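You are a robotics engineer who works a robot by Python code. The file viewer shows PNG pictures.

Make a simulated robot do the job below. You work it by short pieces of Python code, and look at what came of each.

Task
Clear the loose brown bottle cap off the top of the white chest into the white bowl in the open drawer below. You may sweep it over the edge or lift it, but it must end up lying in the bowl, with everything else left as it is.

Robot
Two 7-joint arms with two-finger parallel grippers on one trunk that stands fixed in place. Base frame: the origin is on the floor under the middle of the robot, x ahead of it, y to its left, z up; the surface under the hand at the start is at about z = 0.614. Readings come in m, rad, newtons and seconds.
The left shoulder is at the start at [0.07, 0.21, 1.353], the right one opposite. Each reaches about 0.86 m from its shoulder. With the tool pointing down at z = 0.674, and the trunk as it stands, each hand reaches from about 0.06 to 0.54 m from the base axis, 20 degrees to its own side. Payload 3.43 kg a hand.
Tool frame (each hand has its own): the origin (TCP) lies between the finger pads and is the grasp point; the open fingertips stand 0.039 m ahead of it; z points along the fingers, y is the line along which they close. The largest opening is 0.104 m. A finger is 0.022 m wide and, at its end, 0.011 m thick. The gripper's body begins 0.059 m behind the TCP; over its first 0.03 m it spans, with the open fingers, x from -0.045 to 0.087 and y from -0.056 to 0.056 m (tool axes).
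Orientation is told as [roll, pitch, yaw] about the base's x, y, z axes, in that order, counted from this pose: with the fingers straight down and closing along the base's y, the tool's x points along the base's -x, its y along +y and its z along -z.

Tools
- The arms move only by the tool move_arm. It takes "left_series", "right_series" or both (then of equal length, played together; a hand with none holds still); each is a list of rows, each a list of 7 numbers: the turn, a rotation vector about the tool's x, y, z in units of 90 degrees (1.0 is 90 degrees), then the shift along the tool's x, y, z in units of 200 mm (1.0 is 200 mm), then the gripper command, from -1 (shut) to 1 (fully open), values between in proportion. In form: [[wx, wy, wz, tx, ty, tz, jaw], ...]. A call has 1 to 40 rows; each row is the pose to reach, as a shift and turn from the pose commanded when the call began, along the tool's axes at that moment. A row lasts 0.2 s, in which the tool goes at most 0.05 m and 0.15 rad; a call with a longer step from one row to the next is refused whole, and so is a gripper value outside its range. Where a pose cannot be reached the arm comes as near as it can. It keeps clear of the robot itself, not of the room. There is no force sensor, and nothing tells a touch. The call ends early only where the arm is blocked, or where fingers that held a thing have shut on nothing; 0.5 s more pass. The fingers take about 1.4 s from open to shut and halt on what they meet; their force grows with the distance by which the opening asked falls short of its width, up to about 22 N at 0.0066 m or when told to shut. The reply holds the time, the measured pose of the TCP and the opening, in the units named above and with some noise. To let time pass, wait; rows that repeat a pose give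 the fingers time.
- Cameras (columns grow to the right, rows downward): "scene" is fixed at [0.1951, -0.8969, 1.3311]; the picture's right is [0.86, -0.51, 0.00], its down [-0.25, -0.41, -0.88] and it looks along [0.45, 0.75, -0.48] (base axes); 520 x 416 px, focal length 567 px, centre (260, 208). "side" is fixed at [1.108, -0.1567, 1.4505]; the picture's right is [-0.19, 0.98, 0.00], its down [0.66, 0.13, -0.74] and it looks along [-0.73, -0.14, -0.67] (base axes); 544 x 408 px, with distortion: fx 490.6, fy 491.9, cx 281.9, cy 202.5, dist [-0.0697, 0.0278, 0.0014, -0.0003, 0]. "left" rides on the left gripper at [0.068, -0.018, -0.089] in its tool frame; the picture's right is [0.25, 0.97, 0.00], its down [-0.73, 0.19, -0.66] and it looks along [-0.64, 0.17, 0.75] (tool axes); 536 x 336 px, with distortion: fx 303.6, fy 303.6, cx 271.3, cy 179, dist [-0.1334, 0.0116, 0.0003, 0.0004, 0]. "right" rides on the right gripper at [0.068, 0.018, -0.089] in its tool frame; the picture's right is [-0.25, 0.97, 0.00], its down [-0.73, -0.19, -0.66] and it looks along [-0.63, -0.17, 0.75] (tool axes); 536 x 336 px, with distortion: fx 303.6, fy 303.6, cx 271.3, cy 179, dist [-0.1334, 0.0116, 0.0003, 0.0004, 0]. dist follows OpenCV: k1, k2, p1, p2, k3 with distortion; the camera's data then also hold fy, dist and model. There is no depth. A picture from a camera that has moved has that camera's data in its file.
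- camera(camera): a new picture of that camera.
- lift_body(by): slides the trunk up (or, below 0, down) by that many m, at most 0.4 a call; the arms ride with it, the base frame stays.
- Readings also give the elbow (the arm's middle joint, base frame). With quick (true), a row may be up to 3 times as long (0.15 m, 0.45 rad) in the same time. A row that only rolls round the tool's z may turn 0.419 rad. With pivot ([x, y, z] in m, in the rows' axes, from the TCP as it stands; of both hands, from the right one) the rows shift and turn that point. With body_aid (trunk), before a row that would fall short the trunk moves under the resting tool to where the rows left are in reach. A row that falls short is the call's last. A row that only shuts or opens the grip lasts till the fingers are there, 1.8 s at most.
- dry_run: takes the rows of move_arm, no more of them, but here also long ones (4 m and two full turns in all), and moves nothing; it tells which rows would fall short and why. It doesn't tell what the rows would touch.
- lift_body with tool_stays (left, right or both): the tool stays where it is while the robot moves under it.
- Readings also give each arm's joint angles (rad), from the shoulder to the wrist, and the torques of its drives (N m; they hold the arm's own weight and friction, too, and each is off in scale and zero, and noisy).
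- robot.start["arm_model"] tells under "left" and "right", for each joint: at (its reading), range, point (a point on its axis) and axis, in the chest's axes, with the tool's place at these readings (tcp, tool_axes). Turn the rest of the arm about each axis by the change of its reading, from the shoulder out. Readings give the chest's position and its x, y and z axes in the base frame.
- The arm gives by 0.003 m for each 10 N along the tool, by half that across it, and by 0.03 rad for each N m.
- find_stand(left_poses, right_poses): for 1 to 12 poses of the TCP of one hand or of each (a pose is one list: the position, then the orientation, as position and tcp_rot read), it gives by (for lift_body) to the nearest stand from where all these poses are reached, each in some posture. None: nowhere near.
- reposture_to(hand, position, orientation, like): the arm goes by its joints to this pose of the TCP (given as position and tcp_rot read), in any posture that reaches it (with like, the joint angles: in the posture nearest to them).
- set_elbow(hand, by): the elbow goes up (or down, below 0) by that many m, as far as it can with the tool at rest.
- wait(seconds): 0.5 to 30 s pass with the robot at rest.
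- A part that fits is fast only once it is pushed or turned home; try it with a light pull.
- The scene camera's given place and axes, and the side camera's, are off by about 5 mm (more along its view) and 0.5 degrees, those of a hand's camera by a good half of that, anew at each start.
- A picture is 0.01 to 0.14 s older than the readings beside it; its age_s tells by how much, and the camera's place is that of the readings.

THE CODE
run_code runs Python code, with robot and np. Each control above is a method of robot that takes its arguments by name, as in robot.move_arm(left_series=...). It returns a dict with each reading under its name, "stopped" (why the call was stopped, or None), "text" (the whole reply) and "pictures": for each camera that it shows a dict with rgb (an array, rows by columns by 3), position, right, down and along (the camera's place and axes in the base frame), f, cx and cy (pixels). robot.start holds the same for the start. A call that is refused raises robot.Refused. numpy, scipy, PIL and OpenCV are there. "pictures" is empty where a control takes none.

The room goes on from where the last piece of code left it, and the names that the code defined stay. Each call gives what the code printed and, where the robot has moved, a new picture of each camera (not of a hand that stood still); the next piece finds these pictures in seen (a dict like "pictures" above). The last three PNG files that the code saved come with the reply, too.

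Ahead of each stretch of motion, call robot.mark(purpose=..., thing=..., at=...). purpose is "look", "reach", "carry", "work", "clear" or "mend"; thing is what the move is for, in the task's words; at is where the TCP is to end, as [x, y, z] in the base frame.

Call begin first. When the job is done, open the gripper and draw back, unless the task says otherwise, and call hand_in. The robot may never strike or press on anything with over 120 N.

Request:
begin()

```text
The code runs in /workdir/runs/start0.
time_s: 0.0
left_position: [0.6351, -0.0419, 1.1249]
left_tcp_rot: [0.001, 0.0, 0.001]
left_finger_gap: 0.104
left_joint angles: [1.079, -0.367, -0.243, 0.909, 0.11, -2.021, 0.335]
left_joint torques: [24.03, -2.05, 1.14, 7.65, -0.11, 0.28, -0.11]
left_elbow: [0.3752, 0.0735, 1.2258]
right_position: [0.3379, -0.4674, 1.0716]
right_tcp_rot: [-0.002, 0.0, 0.002]
right_finger_gap: 0.1039
right_joint angles: [-0.454, 1.838, 0.171, 2.087, -1.197, 0.063, 2.182]
right_joint torques: [8.48, 14.67, 5.55, -1.13, 0.0, -0.12, -0.15]
right_elbow: [0.1416, -0.5516, 1.4293]
trunk travel left (down, up): [-0.848, 0.092]
chest position: [0.0053, -0.0036, 1.3524]
chest axes: [[1.0, 0.0004, -0.0037], [-0.0004, 1.0, 0.0026], [0.0037, -0.0026, 1.0]]
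at 0 s; pictures: scene, right, left, side
```

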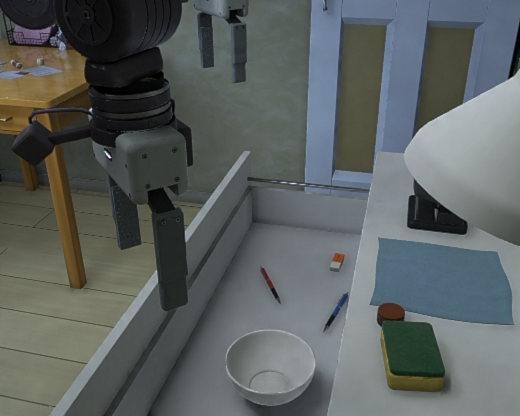

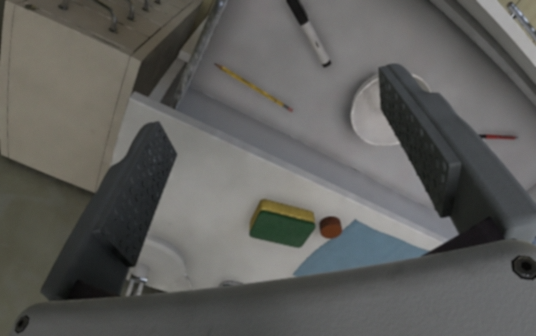

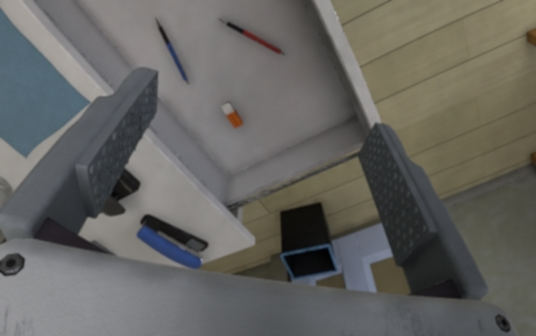

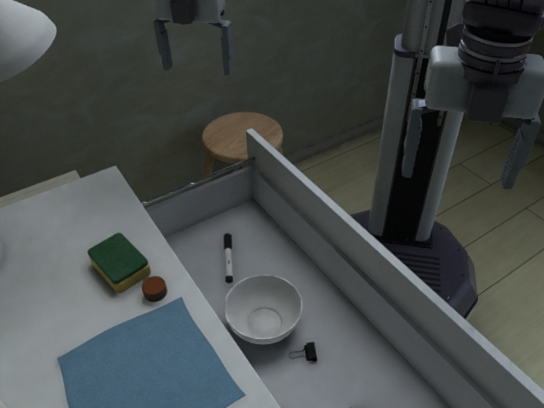

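```python
import numpy as np, cv2
from PIL import Image
S=robot.start
print(S.keys())
P=S['pictures']
for k,v in P.items():
    print(k,{a:(b if a!='rgb' else b.shape) for a,b in v.items()})
print(S['arm_model'])
def crop(p,box,s,name):
    im=Image.fromarray(p['rgb']).crop(box)
    im=im.resize((im.width*s,im.height*s),Image.BICUBIC); im.save(name)
crop(P['scene'],(340,270,470,400),7,'a.png')
crop(P['side'],(70,215,200,325),7,'b.png')
crop(P['right'],(230,170,370,280),7,'c.png')
```

```text
dict_keys(['stopped', 'text', 'time_s', 'left_position', 'left_tcp_rot', 'left_finger_gap', 'left_joint angles', 'left_joint torques', 'left_elbow', 'right_position', 'right_tcp_rot', 'right_finger_gap', 'right_joint angles', 'right_joint torques', 'right_elbow', 'trunk travel left (down, up)', 'chest position', 'chest axes', 'pictures', 'arm_model'])
scene {'position': array([ 0.1951, -0.8969,  1.3311]), 'right': array([ 0.8583, -0.5131,  0.    ]), 'down': array([-0.2452, -0.4101, -0.8785]), 'along': array([ 0.4507,  0.754 , -0.4778]), 'f': 566.7, 'cx': 260.0, 'cy': 208.0, 'age_s': 0.109, 'rgb': (416, 520, 3)}
right {'position': array([ 0.2692, -0.4487,  1.1623]), 'right': array([2.525e-01, 9.676e-01, 5.000e-04]), 'down': array([ 0.7304, -0.191 ,  0.6558]), 'along': array([ 0.6347, -0.1652, -0.7549]), 'f': 303.6, 'cx': 271.3, 'cy': 179.0, 'fy': 303.6, 'dist': array([-0.1334,  0.0116,  0.0003,  0.0004,  0.    ]), 'model': 'radial', 'age_s': 0.034, 'rgb': (336, 536, 3)}
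left {'position': array([ 0.5676, -0.06  ,  1.2132]), 'right': array([-2.535e-01,  9.673e-01,  8.000e-04]), 'down': array([0.7296, 0.1907, 0.6568]), 'along': array([ 0.6352,  0.1671, -0.754 ]), 'f': 303.6, 'cx': 271.3, 'cy': 179.0, 'fy': 303.6, 'dist': array([-0.1334,  0.0116,  0.0003,  0.0004,  0.    ]), 'model': 'radial', 'age_s': 0.033, 'rgb': (336, 536, 3)}
side {'position': array([ 1.108 , -0.1567,  1.4505]), 'right': array([-0.1898,  0.9818,  0.    ]), 'down': array([ 0.6601,  0.1276, -0.7403]), 'along': array([-0.7268, -0.1405, -0.6723]), 'f': 490.6, 'cx': 281.9, 'cy': 202.5, 'fy': 491.9, 'dist': array([-0.0697,  0.0278,  0.0014, -0.0003,  0.    ]), 'model': 'radial', 'age_s': 0.052, 'rgb': (408, 544, 3)}
{'left': {'at': [1.07879, -0.36669, -0.2433, 0.90932, 0.1103, -2.02196, 0.3358], 'range': [[-1.15192, 2.96706], [-0.40143, 2.56563], [-2.56563, 2.56563], [0.03491, 2.51327], [-1.46608, 1.46608], [-2.00713, 2.00713], [-3.00197, 3.00197]], 'point': [[0.065, 0.1424, 0.0001], [0.065, 0.2131, -0.0001], [0.1528, 0.1748, -0.0466], [0.3692, 0.0786, -0.128], [0.5616, -0.0143, -0.0569], [0.6258, -0.0366, -0.0234], [0.6261, -0.0369, -0.0784]], 'axis': [[0.0, -1.0, 0.0026], [0.4691, 0.0023, 0.8831], [-0.8244, 0.3597, 0.437], [-0.4204, -0.9061, -0.0472], [-0.4178, 0.1472, 0.8965], [-0.3291, -0.9443, 0.0016], [-0.0068, 0.0041, 1.0]], 'slides': [False, False, False, False, False, False, False], 'tcp': [0.6271, -0.0375, -0.2229], 'tool_axes': [[-1.0, -0.0005, -0.0068], [-0.0004, 1.0, -0.0041], [0.0068, -0.0041, -1.0]]}, 'right': {'at': [-0.45309, 1.83696, 0.17174, 2.08741, -1.19712, 0.06266, 2.18236], 'range': [[-1.15192, 2.96706], [-0.40143, 2.56563], [-2.56563, 2.56563], [0.03491, 2.51327], [-1.46608, 1.46608], [-2.00713, 2.00713], [-3.00197, 3.00197]], 'point': [[0.065, -0.1352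, 0.0009], [0.065, -0.2059, 0.001], [0.0772, -0.3087, 0.0266], [0.1346, -0.547, 0.0776], [0.3255, -0.4569, -0.0009], [0.3287, -0.4611, -0.0765], [0.3291, -0.4614, -0.1315]], 'axis': [[0.0, -1.0, 0.0026], [-0.9007, 0.0012, 0.4345], [0.1143, -0.9642, 0.2395], [0.2591, 0.2616, 0.9298], [0.5731, -0.8165, 0.0701], [0.8184, 0.5747, 0.0028], [0.0066, -0.0045, -1.0]], 'slides': [False, False, False, False, False, False, False], 'tcp': [0.33, -0.462, -0.276], 'tool_axes': [[-1.0, -0.0007, -0.0066], [-0.0006, 1.0, -0.0045], [0.0066, -0.0045, -1.0]]}}
at 0 s; pictures: a.png, b.png, c.png
```

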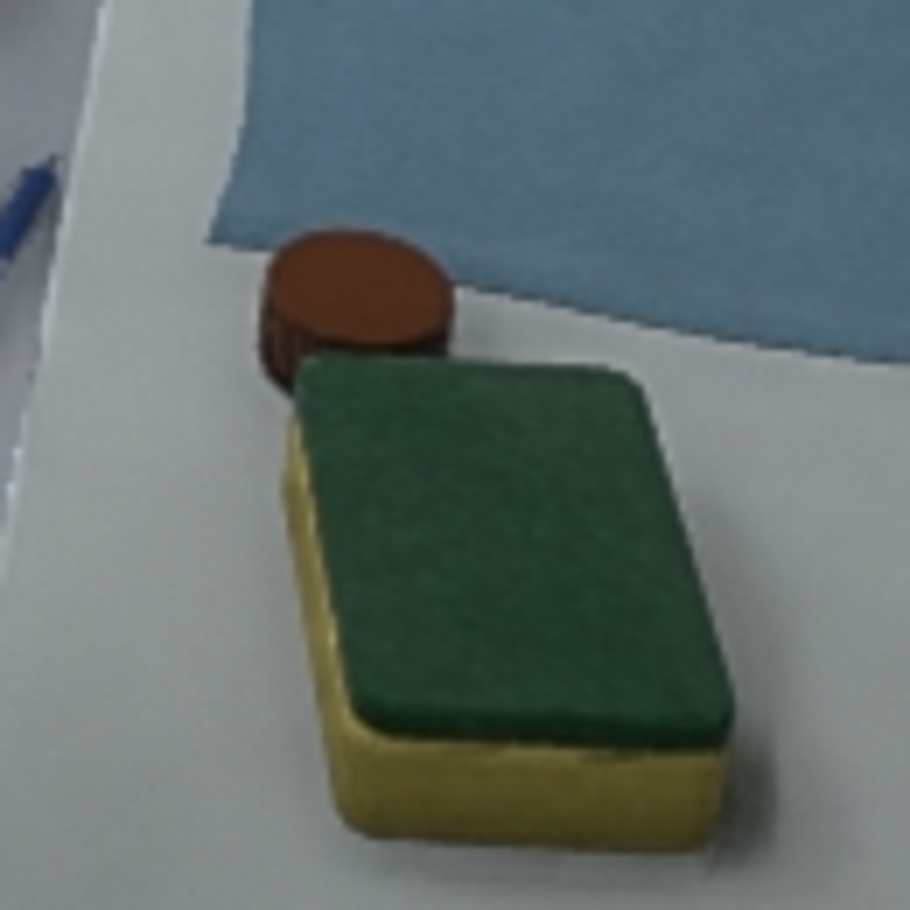

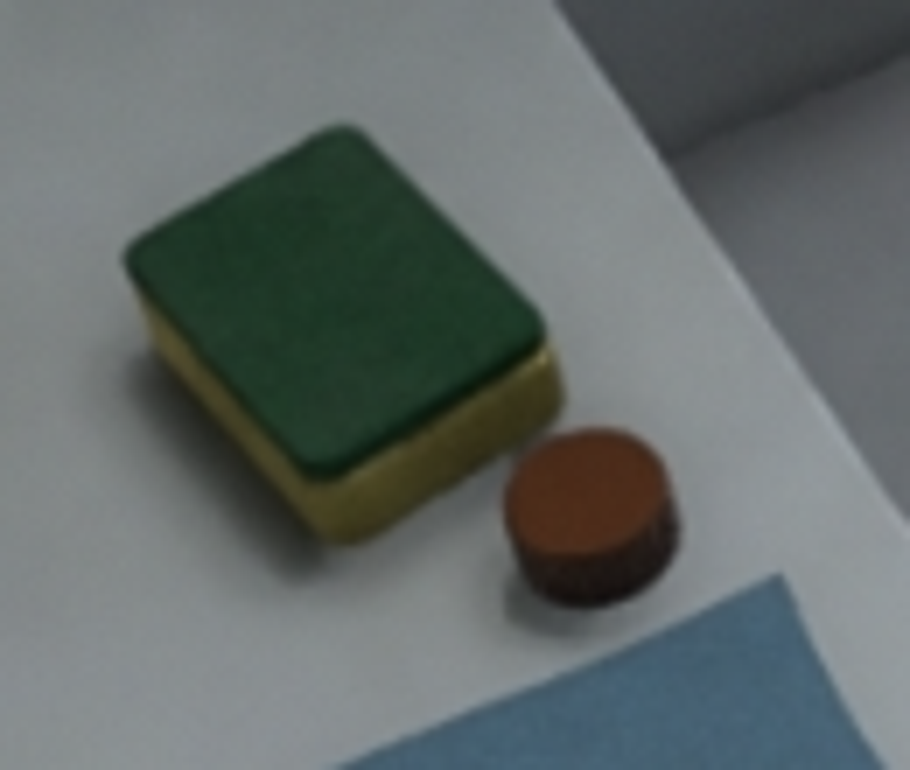

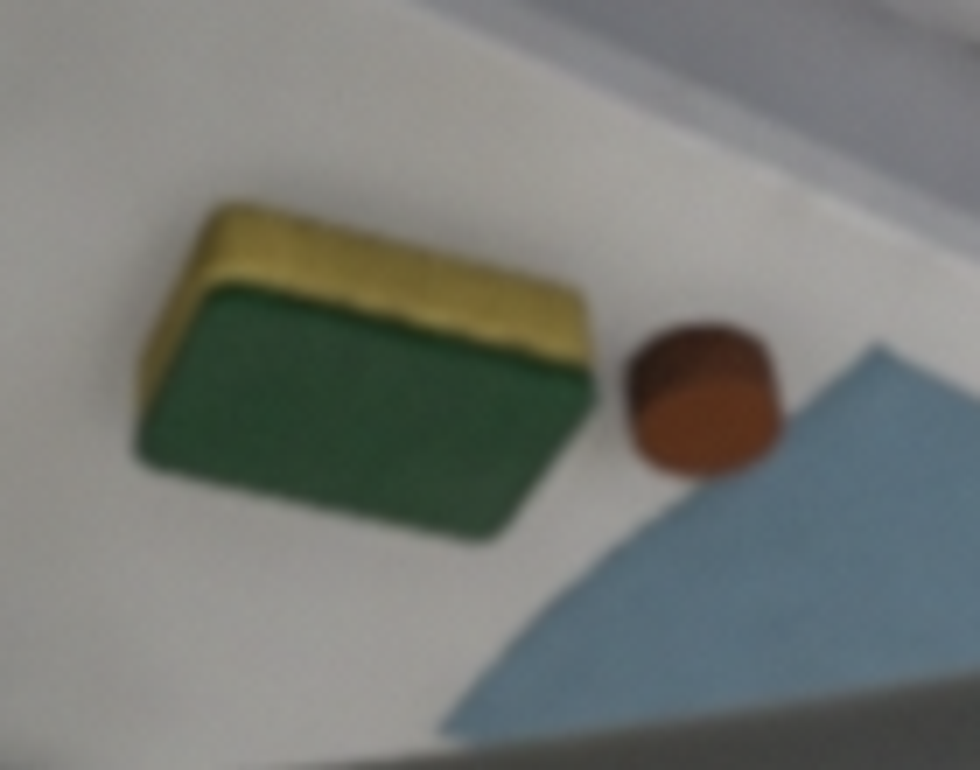

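```python
def Kd(p):
    K=np.array([[p['f'],0,p['cx']],[0,p.get('fy',p['f']),p['cy']],[0,0,1.]])
    return K,np.array(p.get('dist',np.zeros(5)),float)
def ray(p,u,v):
    K,d=Kd(p)
    x,y=cv2.undistortPointsIter(np.array([[[u,v]]],float),K,d,None,None,(3,100,1e-9))[0,0]
    r=np.array(p['right'])*x+np.array(p['down'])*y+np.array(p['along'])
    return np.array(p['position']),r/np.linalg.norm(r)
def proj(p,X):
    K,d=Kd(p); X=np.atleast_2d(X)-np.array(p['position'])
    c=X@np.array([p['right'],p['down'],p['along']]).T
    return cv2.projectPoints(c,np.zeros(3),np.zeros(3),K,d)[0][:,0]
def tri(*obs):
    A=np.zeros((3,3));b=np.zeros(3);rs=[]
    for p,u,v in obs:
        o,r=ray(p,u,v);M=np.eye(3)-np.outer(r,r);A+=M;b+=M@o;rs.append((o,M))
    X=np.linalg.solve(A,b)
    return X.round(4),[round(float(np.linalg.norm(M@(X-o))),4) for o,M in rs]
def onz(p,u,v,z):
    o,r=ray(p,u,v);return (o+r*(z-o[2])/r[2]).round(4)
sc,sd,rt,lf=P['scene'],P['side'],P['right'],P['left']
A=lambda x,y:(sc,340+x/7-.5,270+y/7-.5)
B=lambda x,y:(sd,70+x/7-.5,215+y/7-.5)
C=lambda x,y:(rt,230+x/7-.5,170+y/7-.5)
print('cap top',tri(A(358,288),B(588,492),C(708,427)))
print('cap top',tri(A(358,288),B(588,492)))
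print('cloth corner',tri(A(208,242),B(781,572),C(880,343)))
print('sponge1',tri(A(300,358),B(548,325),C(598,378)))
print('sponge2',tri(A(635,370),B(320,475),C(490,545)))
print('sponge3',tri(A(735,725),B(122,255),C(135,460)))
print('sponge4',tri(A(360,710),B(345,120),C(215,290)))
crop(P['scene'],(210,310,330,416),8,'a.png')
crop(P['side'],(205,255,325,360),8,'b.png')
crop(P['right'],(330,55,450,160),8,'c.png')
```

```text
cap top (array([ 0.6723, -0.452 ,  0.8345]), [0.0058, 0.0039, 0.0061])
cap top (array([ 0.6691, -0.4528,  0.8298]), [0.0027, 0.0027])
cloth corner (array([ 0.6733, -0.4081,  0.8169]), [0.0066, 0.0039, 0.0065])
sponge1 (array([ 0.6361, -0.4738,  0.8461]), [0.0045, 0.0034, 0.0047])
sponge2 (array([ 0.6879, -0.5083,  0.8468]), [0.0053, 0.0045, 0.0061])
sponge3 (array([ 0.6354, -0.5829,  0.8466]), [0.0051, 0.0035, 0.0057])
sponge4 (array([ 0.5838, -0.5486,  0.8471]), [0.0052, 0.0033, 0.0057])
at 0 s; pictures: a.png, b.png, c.png
```

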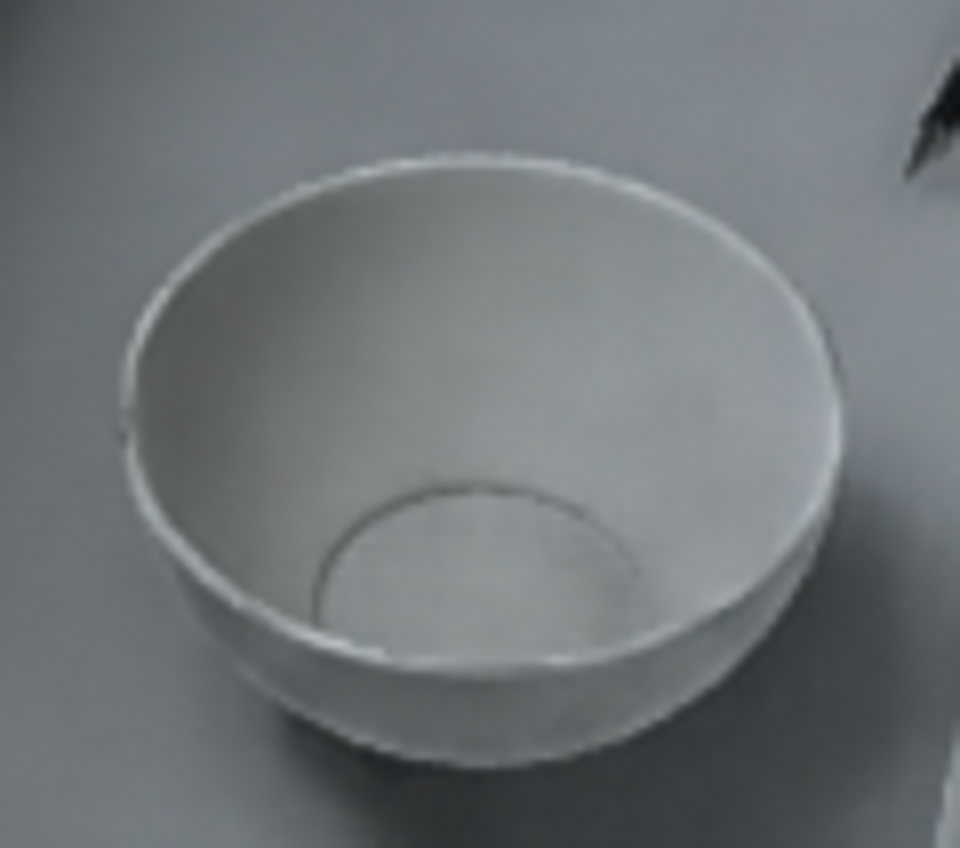

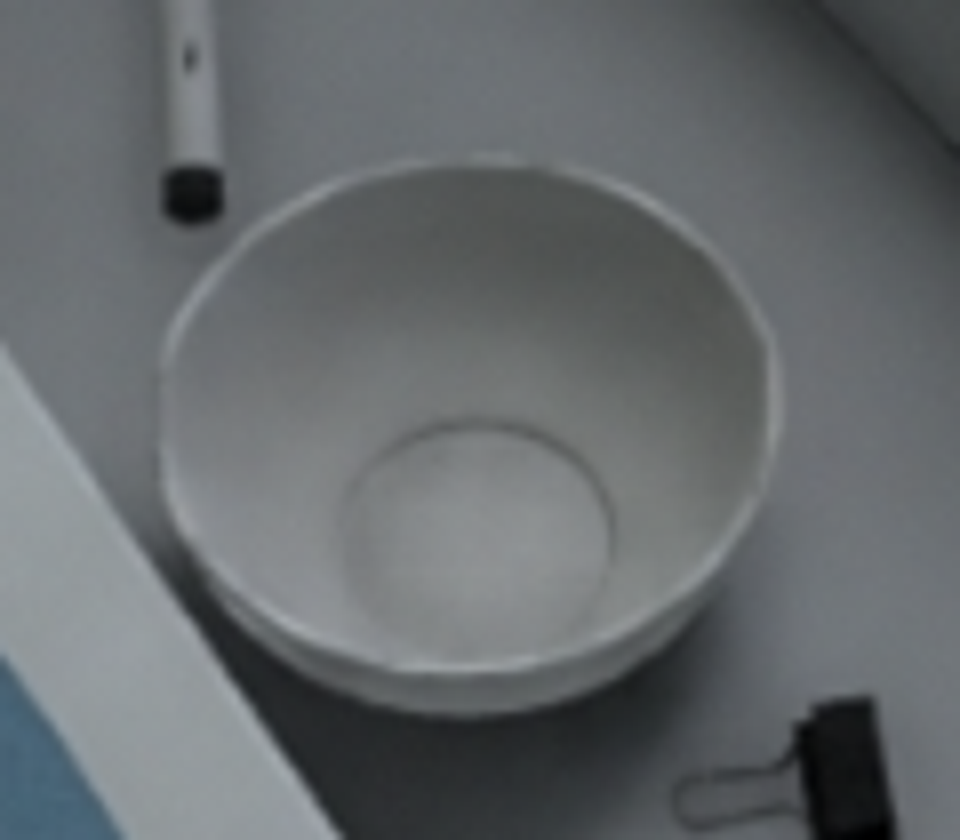

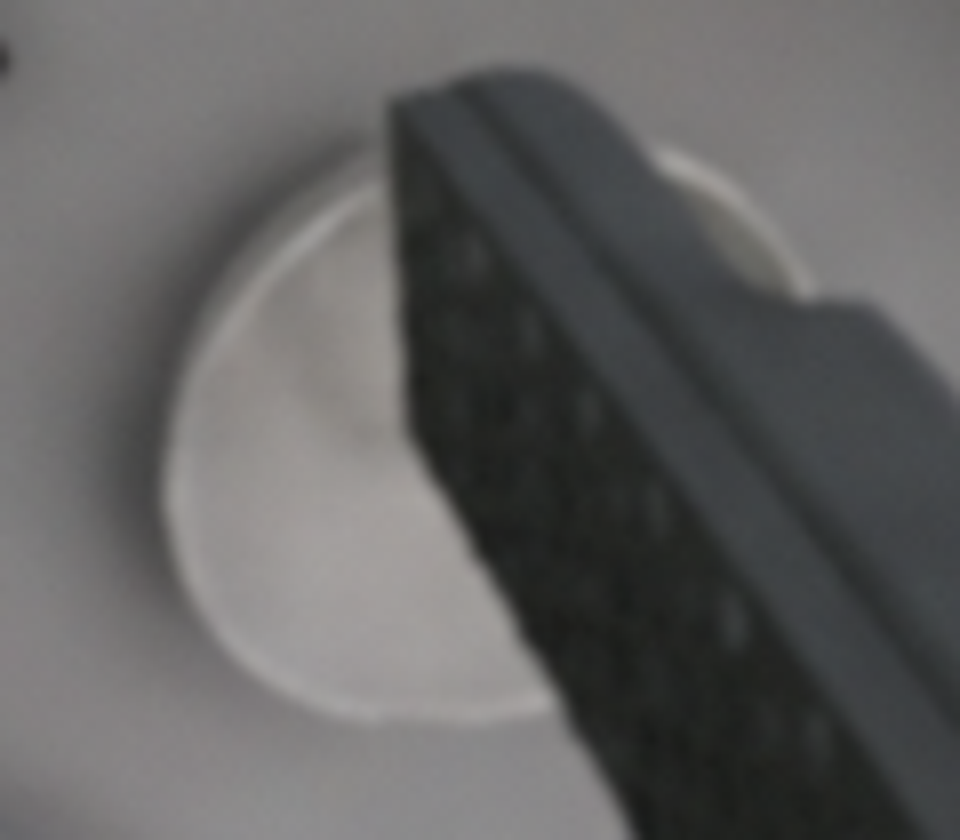

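```python
from scipy.optimize import least_squares
A2=lambda x,y:(sc,210+x/8-.5,310+y/8-.5)
B2=lambda x,y:(sd,205+x/8-.5,255+y/8-.5)
C2=lambda x,y:(rt,330+x/8-.5,55+y/8-.5)
rim=[A2(480,160),A2(128,400),A2(838,430),A2(480,668),A2(250,228),A2(720,235),A2(220,585),A2(750,592),
     B2(480,158),B2(163,420),B2(777,400),B2(460,668),B2(270,222),B2(680,225),B2(250,600),B2(700,572),
     C2(170,490),C2(380,715),C2(320,220),C2(720,180),C2(230,650)]
def fitc(obs,x0):
    f=lambda q:[np.linalg.norm((lambda o,r:(o+r*(q[2]-o[2])/r[2]))(*ray(*ob))[:2]-q[:2])-q[3] for ob in obs]
    r=least_squares(f,x0);return r.x.round(4),np.round(r.fun,4)
print(fitc(rim,[.58,-.3,.68,.07]))
print('bottom',tri(A2(480,610),B2(478,540)))
# top-down views
def ortho(p,z,x0=.3,x1=1.0,y0=-.8,y1=.1,res=.001):
    xs=np.arange(x1,x0,-res);ys=np.arange(y1,y0,-res)
    X,Y=np.meshgrid(xs,ys,indexing='ij')
    W=np.c_[X.ravel(),Y.ravel(),np.full(X.size,z)]
    uv=proj(p,W).reshape(*X.shape,2).astype(np.float32)
    im=cv2.remap(p['rgb'],uv[...,0],uv[...,1],cv2.INTER_CUBIC)
    g=0.1 if res>.0005 else 0.02
    for x in np.arange(np.ceil(x0/g)*g,x1,g):
        r=int(round((x1-x)/res));cv2.line(im,(0,r),(im.shape[1],r),(255,255,0),1);cv2.putText(im,'%.2f'%x,(2,r-2),0,.4,(255,0,0))
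    for y in np.arange(np.ceil(y0/g)*g,y1,g):
        c=int(round((y1-y)/res));cv2.line(im,(c,0),(c,im.shape[0]),(255,255,0),1);cv2.putText(im,'%.2f'%y,(c+2,12),0,.4,(255,0,0))
    return im
Image.fromarray(ortho(sc,.816)).save('a.png');Image.fromarray(ortho(sd,.816)).save('b.png');Image.fromarray(ortho(rt,.816)).save('c.png')
```

```text
(array([ 0.5649, -0.3056,  0.6742,  0.0732]), array([-0.0052, -0.0028,  0.0016,  0.0034, -0.0074, -0.0042,  0.0013,
        0.0048,  0.0045, -0.0072,  0.0078, -0.002 , -0.0013,  0.0075,
       -0.0057,  0.0034, -0.0023,  0.0095, -0.0092, -0.0023,  0.0058]))
bottom (array([ 0.5629, -0.3029,  0.6122]), [0.0056, 0.0056])
at 0 s; pictures: a.png, b.png, c.png
```

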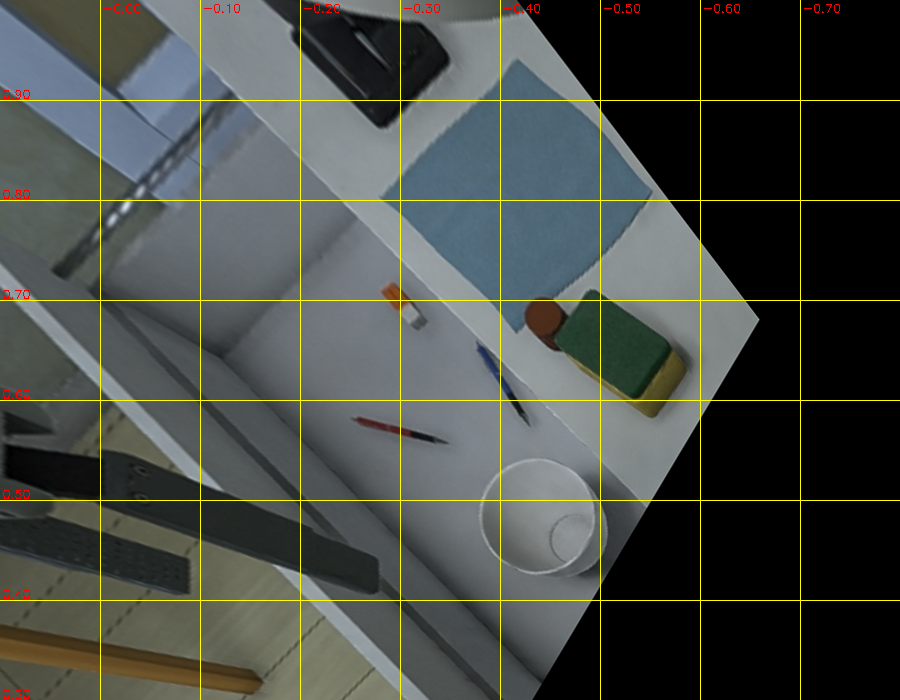

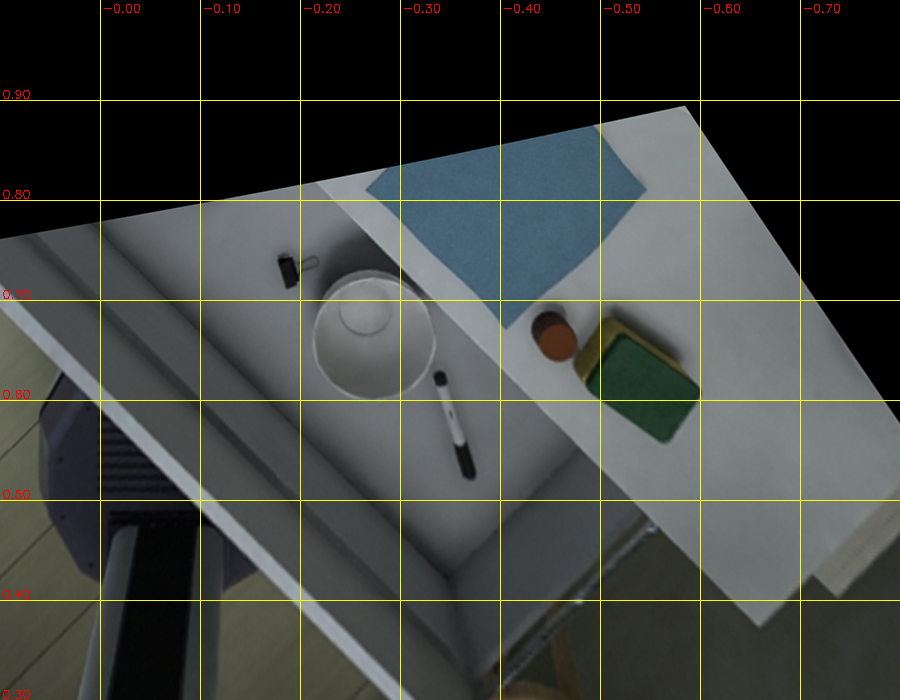

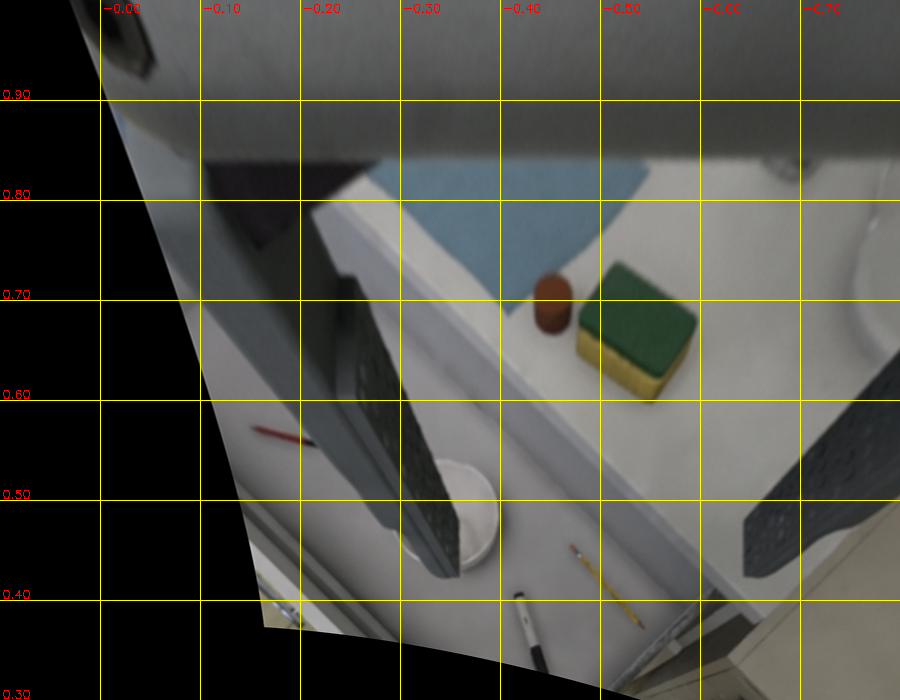

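```python
def cropg(p,box,s,name,g=0.7):
    a=(255*(p['rgb']/255.)**g).astype(np.uint8)
    im=Image.fromarray(a).crop(box)
    im=im.resize((im.width*s,im.height*s),Image.BICUBIC); im.save(name)
cropg(sc,(0,0,520,416),2,'a.png');cropg(sd,(0,0,544,408),2,'b.png');cropg(rt,(60,180,300,336),5,'c.png')
for yaw in (0,20,30,45):
    for pit in (0,-10,-20,-30):
        try:
            r=robot.find_stand(right_poses=[[.672,-.452,.856,0,np.radians(pit),np.radians(yaw)],[.564,-.304,.665,0,0,np.radians(yaw)]])
            print(yaw,pit,r['text'])
        except Exception as e: print(e)
```

```text
0 0 by: None
0 -10 by: -0.3
0 -20 by: -0.3
0 -30 by: -0.3
20 0 by: None
20 -10 by: -0.3
20 -20 by: -0.3
20 -30 by: -0.3
30 0 by: None
30 -10 by: None
30 -20 by: -0.3
30 -30 by: -0.3
45 0 by: None
45 -10 by: None
45 -20 by: None
45 -30 by: -0.3
at 10 s; pictures: scene, side, a.png, b.png, c.png
```

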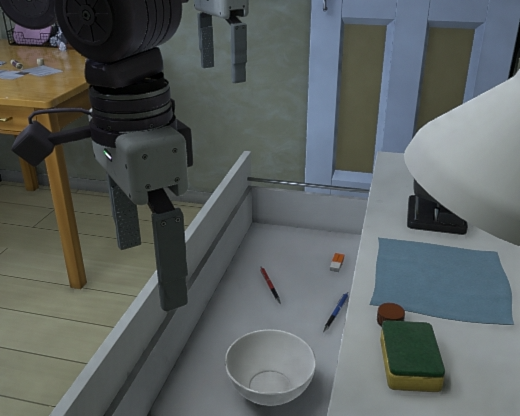

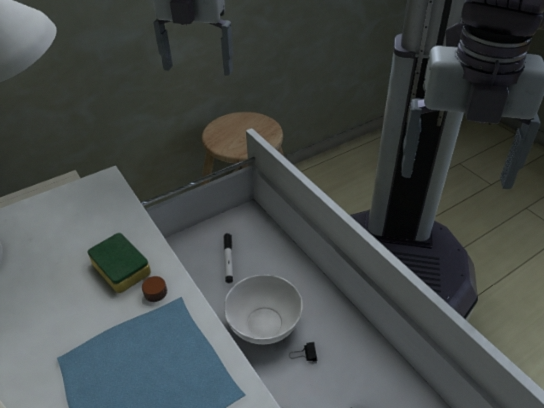

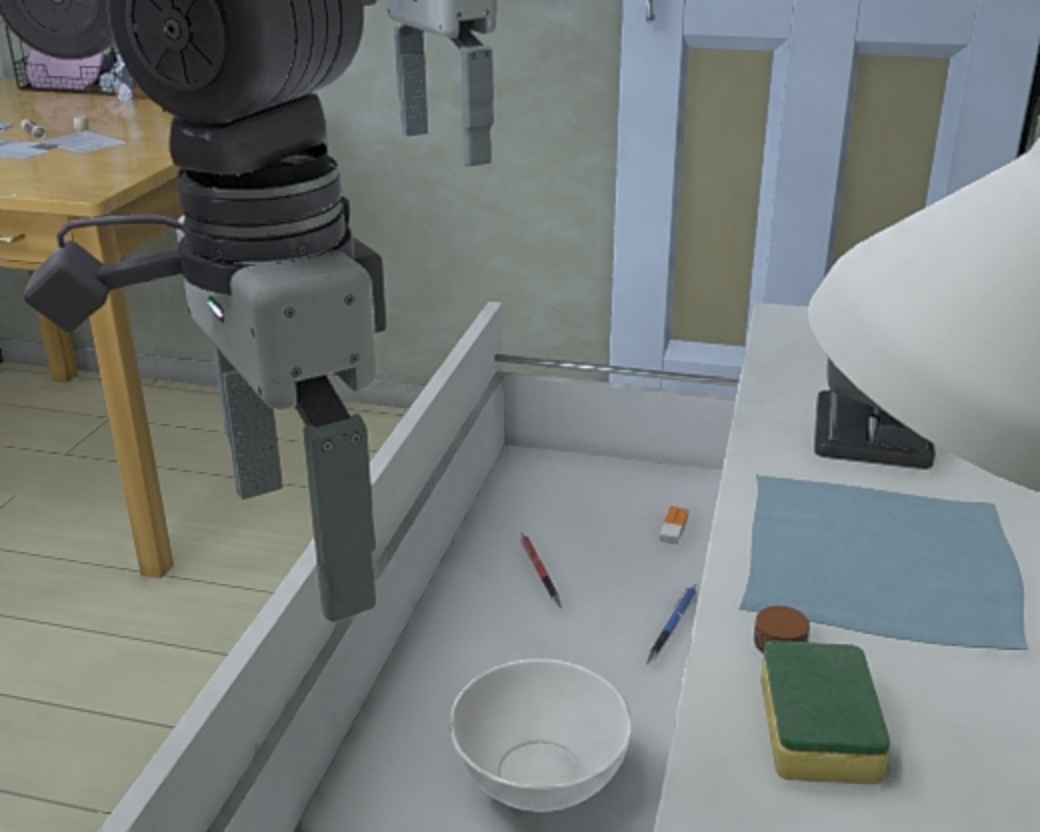

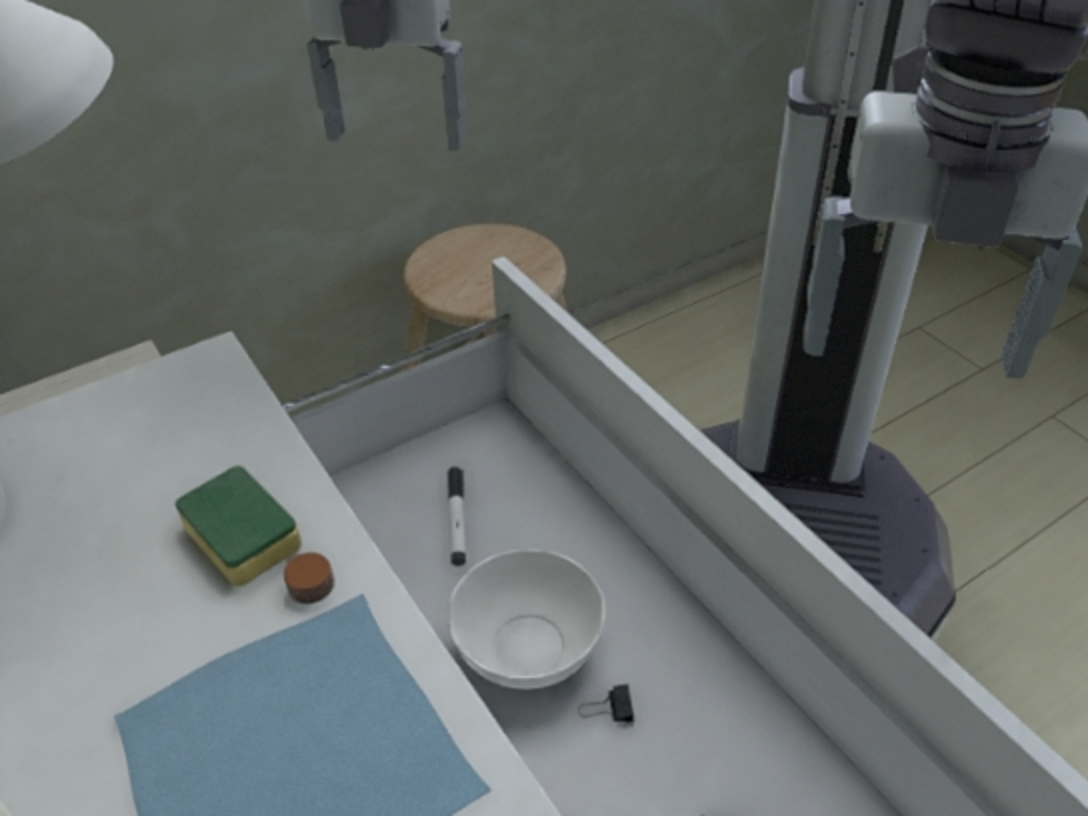

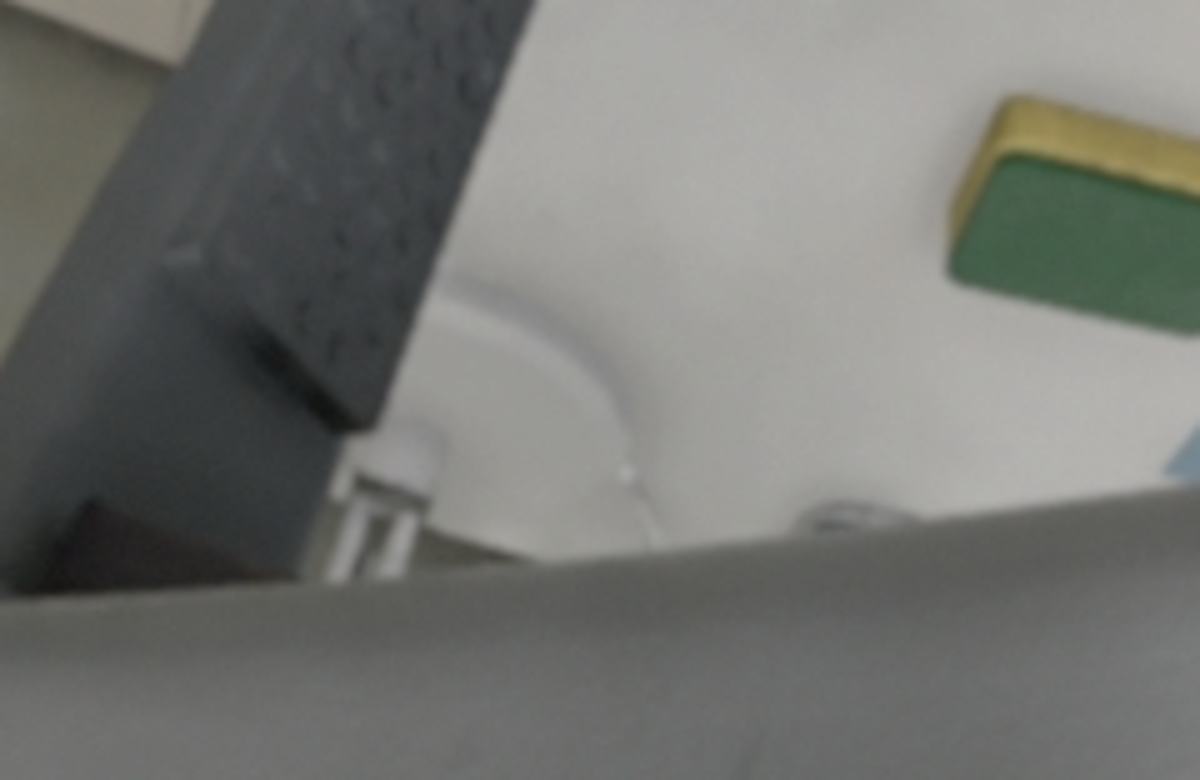

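```python
print(tri((sc,405,155),(sd,56,32)))
from matplotlib.path import Path
```

```text
(array([ 0.4926, -0.6136,  1.1614]), [0.0003, 0.0003])
Traceback (most recent call last):
  File "code5", line 3, in <module>
    from matplotlib.path import Path
ModuleNotFoundError: No module named 'matplotlib'
at 10 s; pictures: none, as the robot has not moved
```

```python
def inpoly(uv,poly):
    m=np.zeros((3000,3000),np.uint8);cv2.fillPoly(m,[(np.array(poly)+1000).astype(np.int32)],1)
    q=np.clip(np.round(uv+1000).astype(int),0,2999);return m[q[:,1],q[:,0]]>0
G=np.stack(np.meshgrid(np.arange(.35,1.0,.01),np.arange(-1.0,-.3,.01),np.arange(.85,1.45,.01),indexing='ij'),-1).reshape(-1,3)
ps=[(404,155),(416,130),(470,102),(519,73),(520,-300),(1200,-300),(1200,300),(520,246),(480,228),(440,203),(412,175)]
pd=[(56,32),(48,16),(25,0),(25,-400),(-500,-400),(-500,200),(0,82),(30,66),(50,47)]
H=G[inpoly(proj(sc,G),ps)&inpoly(proj(sd,G),pd)]
print(len(H),H.min(0),H.max(0))
for z in np.arange(.95,1.35,.03):
    h=H[abs(H[:,2]-z)<.004]
    if len(h): print(round(z,2),'max y',h[h[:,1].argmax()].round(2),'min x',h[h[:,0].argmin()].round(2),'nearest to (.6,-.42)',np.linalg.norm(h[:,:2]-[.6,-.42],axis=1).min().round(3))
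# drawer front top edge
for z in (.76,.78,.79,.8,.81):
    pts=[onz(sc,247,152,z),onz(sc,60,412,z),onz(sd,250,130,z),onz(sd,540,393,z)]
    print(z,[(p[:2].tolist(),round(float(((p[0]-.375)-(p[1]+.66))*.7071),3)) for p in pts])
```

```text
44188 [ 0.35 -0.95  1.11] [ 0.99 -0.31  1.44]
1.13 max y [ 0.51 -0.64  1.13] min x [ 0.51 -0.71  1.13] nearest to (.6,-.42) 0.224
1.16 max y [ 0.53 -0.6   1.16] min x [ 0.46 -0.74  1.16] nearest to (.6,-.42) 0.18
1.19 max y [ 0.69 -0.56  1.19] min x [ 0.42 -0.77  1.19] nearest to (.6,-.42) 0.166
1.22 max y [ 0.73 -0.52  1.22] min x [ 0.37 -0.79  1.22] nearest to (.6,-.42) 0.158
1.25 max y [ 0.79 -0.47  1.25] min x [ 0.35 -0.84  1.25] nearest to (.6,-.42) 0.153
1.28 max y [ 0.83 -0.43  1.28] min x [ 0.35 -0.91  1.28] nearest to (.6,-.42) 0.148
1.31 max y [ 0.87 -0.39  1.31] min x [ 0.35 -0.89  1.31] nearest to (.6,-.42) 0.141
1.34 max y [ 0.93 -0.34  1.34] min x [ 0.35 -0.88  1.34] nearest to (.6,-.42) 0.135
0.76 [([0.8601, 0.2808], -0.322), ([0.2379, -0.3305], -0.33), ([0.112, -0.4306], -0.348), ([0.7023, 0.1578], -0.347)]
0.78 [([0.8368, 0.2396], -0.31), ([0.2364, -0.3504], -0.317), ([0.1409, -0.4227], -0.333), ([0.714, 0.1487], -0.332)]
0.79 [([0.8251, 0.219], -0.303), ([0.2357, -0.3603], -0.31), ([0.1553, -0.4187], -0.326), ([0.7199, 0.1441], -0.325)]
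0.8 [([0.8135, 0.1983], -0.297), ([0.2349, -0.3702], -0.304), ([0.1697, -0.4148], -0.319), ([0.7258, 0.1396], -0.317)]
0.81 [([0.8018, 0.1777], -0.291), ([0.2342, -0.3801], -0.297), ([0.1841, -0.4108], -0.311), ([0.7317, 0.135], -0.31)]
at 10 s; pictures: none, as the robot has not moved
```

```python
from scipy.spatial.transform import Rotation as Rot, Slerp
R0=np.diag([-1.,1,-1])
def Rof(rpy): return Rot.from_euler('xyz',rpy).as_matrix()@R0
M=S['arm_model']['right']
def fk(q,chest,cax=np.array(S['chest axes'])):
    R=np.eye(3);t=np.zeros(3);pts=[]
    for i in range(7):
        p=np.array(M['point'][i]);a=np.array(M['axis'][i]);a=a/np.linalg.norm(a)
        pts.append(R@p+t)
        Ri=Rot.from_rotvec(a*(q[i]-M['at'][i])).as_matrix()
        t=t+R@(p-Ri@p);R=R@Ri
    C=cax.T
    return C@(R@np.array(M['tcp'])+t)+chest, C@R@np.array(M['tool_axes']).T, np.array(pts)@C.T+chest
ch=np.array(S['chest position']);q0=np.array(S['right_joint angles'])
print(fk(q0,ch))
lo,hi=np.array(M['range']).T
def ik(p,R,chest,qs):
    def f(q):
        a,b,_=fk(q,chest);return np.r_[(a-p)*10,Rot.from_matrix(b@R.T).as_rotvec()*2,(q-qs)*.01]
    r=least_squares(f,np.clip(qs,lo+.03,hi-.03),bounds=(lo+.02,hi-.02))
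    return r.x,np.linalg.norm(r.fun[:3])/10,np.linalg.norm(r.fun[3:6])/2
cap=np.array([.672,-.452,.825])
for dz in (-.2,-.24):
  for yaw,pit in ((20,-20),(25,-20),(25,-25),(30,-20),(30,-25),(35,-25)):
    R=Rof(np.radians([0,pit,yaw]));out=[]
    q=q0
    for g in (cap+[0,0,.05],cap,np.array([.564,-.304,.63])):
        q,e,er=ik(g-R[:,2]*.04,R,ch+[0,0,dz],q)
        out.append((round(e,4),q.round(2).tolist(),fk(q,ch+[0,0,dz])[2][3].round(2).tolist()))
    print(dz,yaw,pit);[print('   ',o) for o in out]
```

```text
(array([ 0.33414099, -0.46499856,  1.07382128]), array([[-1.0000272 , -0.00128785,  0.00128705],
       [-0.00135199,  1.00000936, -0.00267938],
       [-0.0012855 , -0.0026785 , -1.00003771]]), array([[ 0.07035741, -0.13877634,  1.35270798],
       [ 0.07038598, -0.2094766 ,  1.35262416],
       [ 0.08279174, -0.31230895,  1.37799667],
       [ 0.14062417, -0.5506511 ,  1.42831431],
       [ 0.33108667, -0.46037916,  1.34895126],
       [ 0.33390095, -0.46446175,  1.27332872],
       [ 0.33400875, -0.4646616 ,  1.21832635]]))
-0.2 20 -20
    (np.float64(0.0), [-1.13, 2.51, 0.27, 1.07, -0.29, 0.65, 2.04], [0.35, -0.41, 1.25])
    (np.float64(0.0185), [-1.13, 2.55, 0.06, 1.2, -0.02, 0.47, 2.22], [0.35, -0.41, 1.25])
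    (np.float64(0.1246), [-1.13, 2.55, 0.08, 1.85, -0.02, -0.12, 2.24], [0.35, -0.41, 1.25])
-0.2 25 -20
    (np.float64(0.0001), [-1.13, 2.54, 0.12, 1.04, -0.09, 0.71, 2.1], [0.35, -0.41, 1.25])
    (np.float64(0.0208), [-1.13, 2.55, 0.04, 1.19, 0.01, 0.5, 2.15], [0.35, -0.41, 1.25])
    (np.float64(0.1245), [-1.13, 2.55, 0.08, 1.85, -0.01, -0.1, 2.15], [0.35, -0.41, 1.25])
-0.2 25 -25
    (np.float64(0.0), [-1.13, 2.42, 0.35, 1.1, -0.28, 0.6, 1.9], [0.33, -0.44, 1.24])
    (np.float64(0.0174), [-1.13, 2.51, 0.02, 1.22, 0.1, 0.44, 2.16], [0.34, -0.42, 1.25])
    (np.float64(0.1248), [-1.13, 2.55, 0.05, 1.86, 0.04, -0.14, 2.14], [0.35, -0.41, 1.25])
-0.2 30 -20
    (np.float64(0.0028), [-1.13, 2.55, 0.09, 1.03, -0.02, 0.73, 2.06], [0.35, -0.41, 1.25])
    (np.float64(0.0234), [-1.13, 2.55, 0.03, 1.18, 0.04, 0.53, 2.08], [0.35, -0.41, 1.25])
    (np.float64(0.1245), [-1.13, 2.55, 0.07, 1.84, -0.0, -0.08, 2.07], [0.35, -0.41, 1.25])
-0.2 30 -25
    (np.float64(0.0001), [-1.13, 2.46, 0.19, 1.07, -0.07, 0.68, 1.96], [0.34, -0.43, 1.24])
    (np.float64(0.0208), [-1.13, 2.5, 0.03, 1.21, 0.11, 0.48, 2.07], [0.34, -0.42, 1.25])
    (np.float64(0.1249), [-1.13, 2.55, 0.04, 1.85, 0.06, -0.11, 2.06], [0.35, -0.41, 1.25])
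-0.2 35 -25
    (np.float64(0.0032), [-1.13, 2.49, 0.07, 1.05, 0.1, 0.72, 2.01], [0.34, -0.42, 1.25])
    (np.float64(0.0243), [-1.13, 2.49, 0.03, 1.19, 0.11, 0.51, 1.99], [0.34, -0.42, 1.25])
    (np.float64(0.1251), [-1.13, 2.55, 0.04, 1.84, 0.07, -0.08, 1.98], [0.35, -0.41, 1.25])
-0.24 20 -20
    (np.float64(0.0), [-1.09, 2.47, 0.44, 1.04, -0.57, 0.66, 1.86], [0.34, -0.42, 1.22])
    (np.float64(0.001), [-1.13, 2.55, 0.13, 1.08, -0.11, 0.64, 2.17], [0.35, -0.41, 1.21])
    (np.float64(0.0875), [-1.13, 2.55, 0.11, 1.84, -0.05, -0.11, 2.24], [0.35, -0.41, 1.21])
-0.24 25 -20
    (np.float64(0.0), [-1.1, 2.47, 0.42, 1.0, -0.53, 0.72, 1.79], [0.34, -0.42, 1.22])
    (np.float64(0.0034), [-1.13, 2.55, 0.1, 1.07, -0.05, 0.67, 2.12], [0.35, -0.41, 1.21])
    (np.float64(0.0874), [-1.13, 2.55, 0.1, 1.83, -0.03, -0.08, 2.16], [0.35, -0.41, 1.21])
-0.24 25 -25
    (np.float64(0.0), [-1.08, 2.39, 0.47, 1.09, -0.5, 0.62, 1.78], [0.32, -0.44, 1.22])
    (np.float64(0.0), [-1.13, 2.47, 0.19, 1.11, -0.08, 0.6, 2.04], [0.34, -0.43, 1.21])
    (np.float64(0.0875), [-1.13, 2.55, 0.07, 1.85, 0.04, -0.13, 2.15], [0.35, -0.41, 1.21])
-0.24 30 -20
    (np.float64(0.0), [-1.11, 2.48, 0.39, 0.96, -0.49, 0.78, 1.73], [0.34, -0.42, 1.21])
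    (np.float64(0.0062), [-1.13, 2.55, 0.07, 1.06, -0.0, 0.69, 2.07], [0.35, -0.41, 1.21])
    (np.float64(0.0875), [-1.13, 2.55, 0.1, 1.82, -0.02, -0.06, 2.07], [0.35, -0.41, 1.21])
-0.24 30 -25
    (np.float64(0.0), [-1.09, 2.4, 0.45, 1.05, -0.46, 0.7, 1.71], [0.32, -0.44, 1.21])
    (np.float64(0.0028), [-1.13, 2.5, 0.06, 1.09, 0.1, 0.64, 2.09], [0.34, -0.42, 1.21])
    (np.float64(0.0876), [-1.13, 2.55, 0.06, 1.83, 0.05, -0.1, 2.06], [0.35, -0.41, 1.21])
-0.24 35 -25
    (np.float64(0.0), [-1.11, 2.41, 0.43, 0.99, -0.42, 0.77, 1.64], [0.33, -0.44, 1.21])
    (np.float64(0.0068), [-1.13, 2.49, 0.06, 1.08, 0.11, 0.67, 2.01], [0.34, -0.42, 1.21])
    (np.float64(0.0878), [-1.13, 2.55, 0.05, 1.82, 0.07, -0.07, 1.98], [0.35, -0.41, 1.21])
at 10 s; pictures: none, as the robot has not moved
```

```python
kw=dict(x0=.6,x1=.76,y0=-.54,y1=-.38,res=.0002)
Image.fromarray(ortho(sd,.816,**kw)).save('a.png')
Image.fromarray(np.hstack([ortho(sd,.834,**kw),ortho(sc,.834,**kw)])).save('b.png')
# max extension
for q4 in (.035,.2,.4,.6,.8,1.0):
    q=q0.copy();q[3]=q4;q[4]=0;pts=fk(q,ch)[2];print(q4,np.linalg.norm(pts[5]-pts[1]).round(4))
# shade rim
ob=[(sc,x/2,y/2) for x,y in [(809,310),(815,338),(835,367),(880,408),(935,443),(990,473),(1038,491)]]+[(sd,x/2,y/2) for x,y in [(113,62),(105,88),(85,112),(45,142),(2,164)]]
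def cres(q):
    c=q[:3];n=np.array([q[3],q[4],1.]);n/=np.linalg.norm(n);out=[]
    for o_ in ob:
        o,r=ray(*o_);X=o+r*((c-o)@n)/(r@n);out.append(np.linalg.norm(X-c)-q[5])
    return out
for x0 in ([.52,-.68,1.15,0,0,.07],[.55,-.66,1.15,.2,-.3,.08],[.5,-.68,1.15,.3,-.3,.07]):
    r=least_squares(cres,x0);print(r.x.round(3),np.round(r.fun,4))
```

```text
0.035 0.6551
0.2 0.6569
0.4 0.6532
0.6 0.643
0.8 0.6265
1.0 0.6037
[ 0.538 -0.673  1.145  0.186 -0.192  0.078] [-0.0003 -0.0001  0.0002  0.0004 -0.0004  0.0006 -0.0006  0.0003 -0.0003
 -0.     -0.0002  0.0004]
[ 0.538 -0.673  1.145  0.186 -0.192  0.078] [-0.0003 -0.0001  0.0002  0.0004 -0.0004  0.0006 -0.0006  0.0003 -0.0003
 -0.     -0.0002  0.0004]
[ 0.538 -0.673  1.145  0.186 -0.192  0.078] [-0.0003 -0.0001  0.0002  0.0004 -0.0004  0.0006 -0.0006  0.0003 -0.0003
 -0.     -0.0002  0.0004]
at 10 s; pictures: a.png, b.png
```

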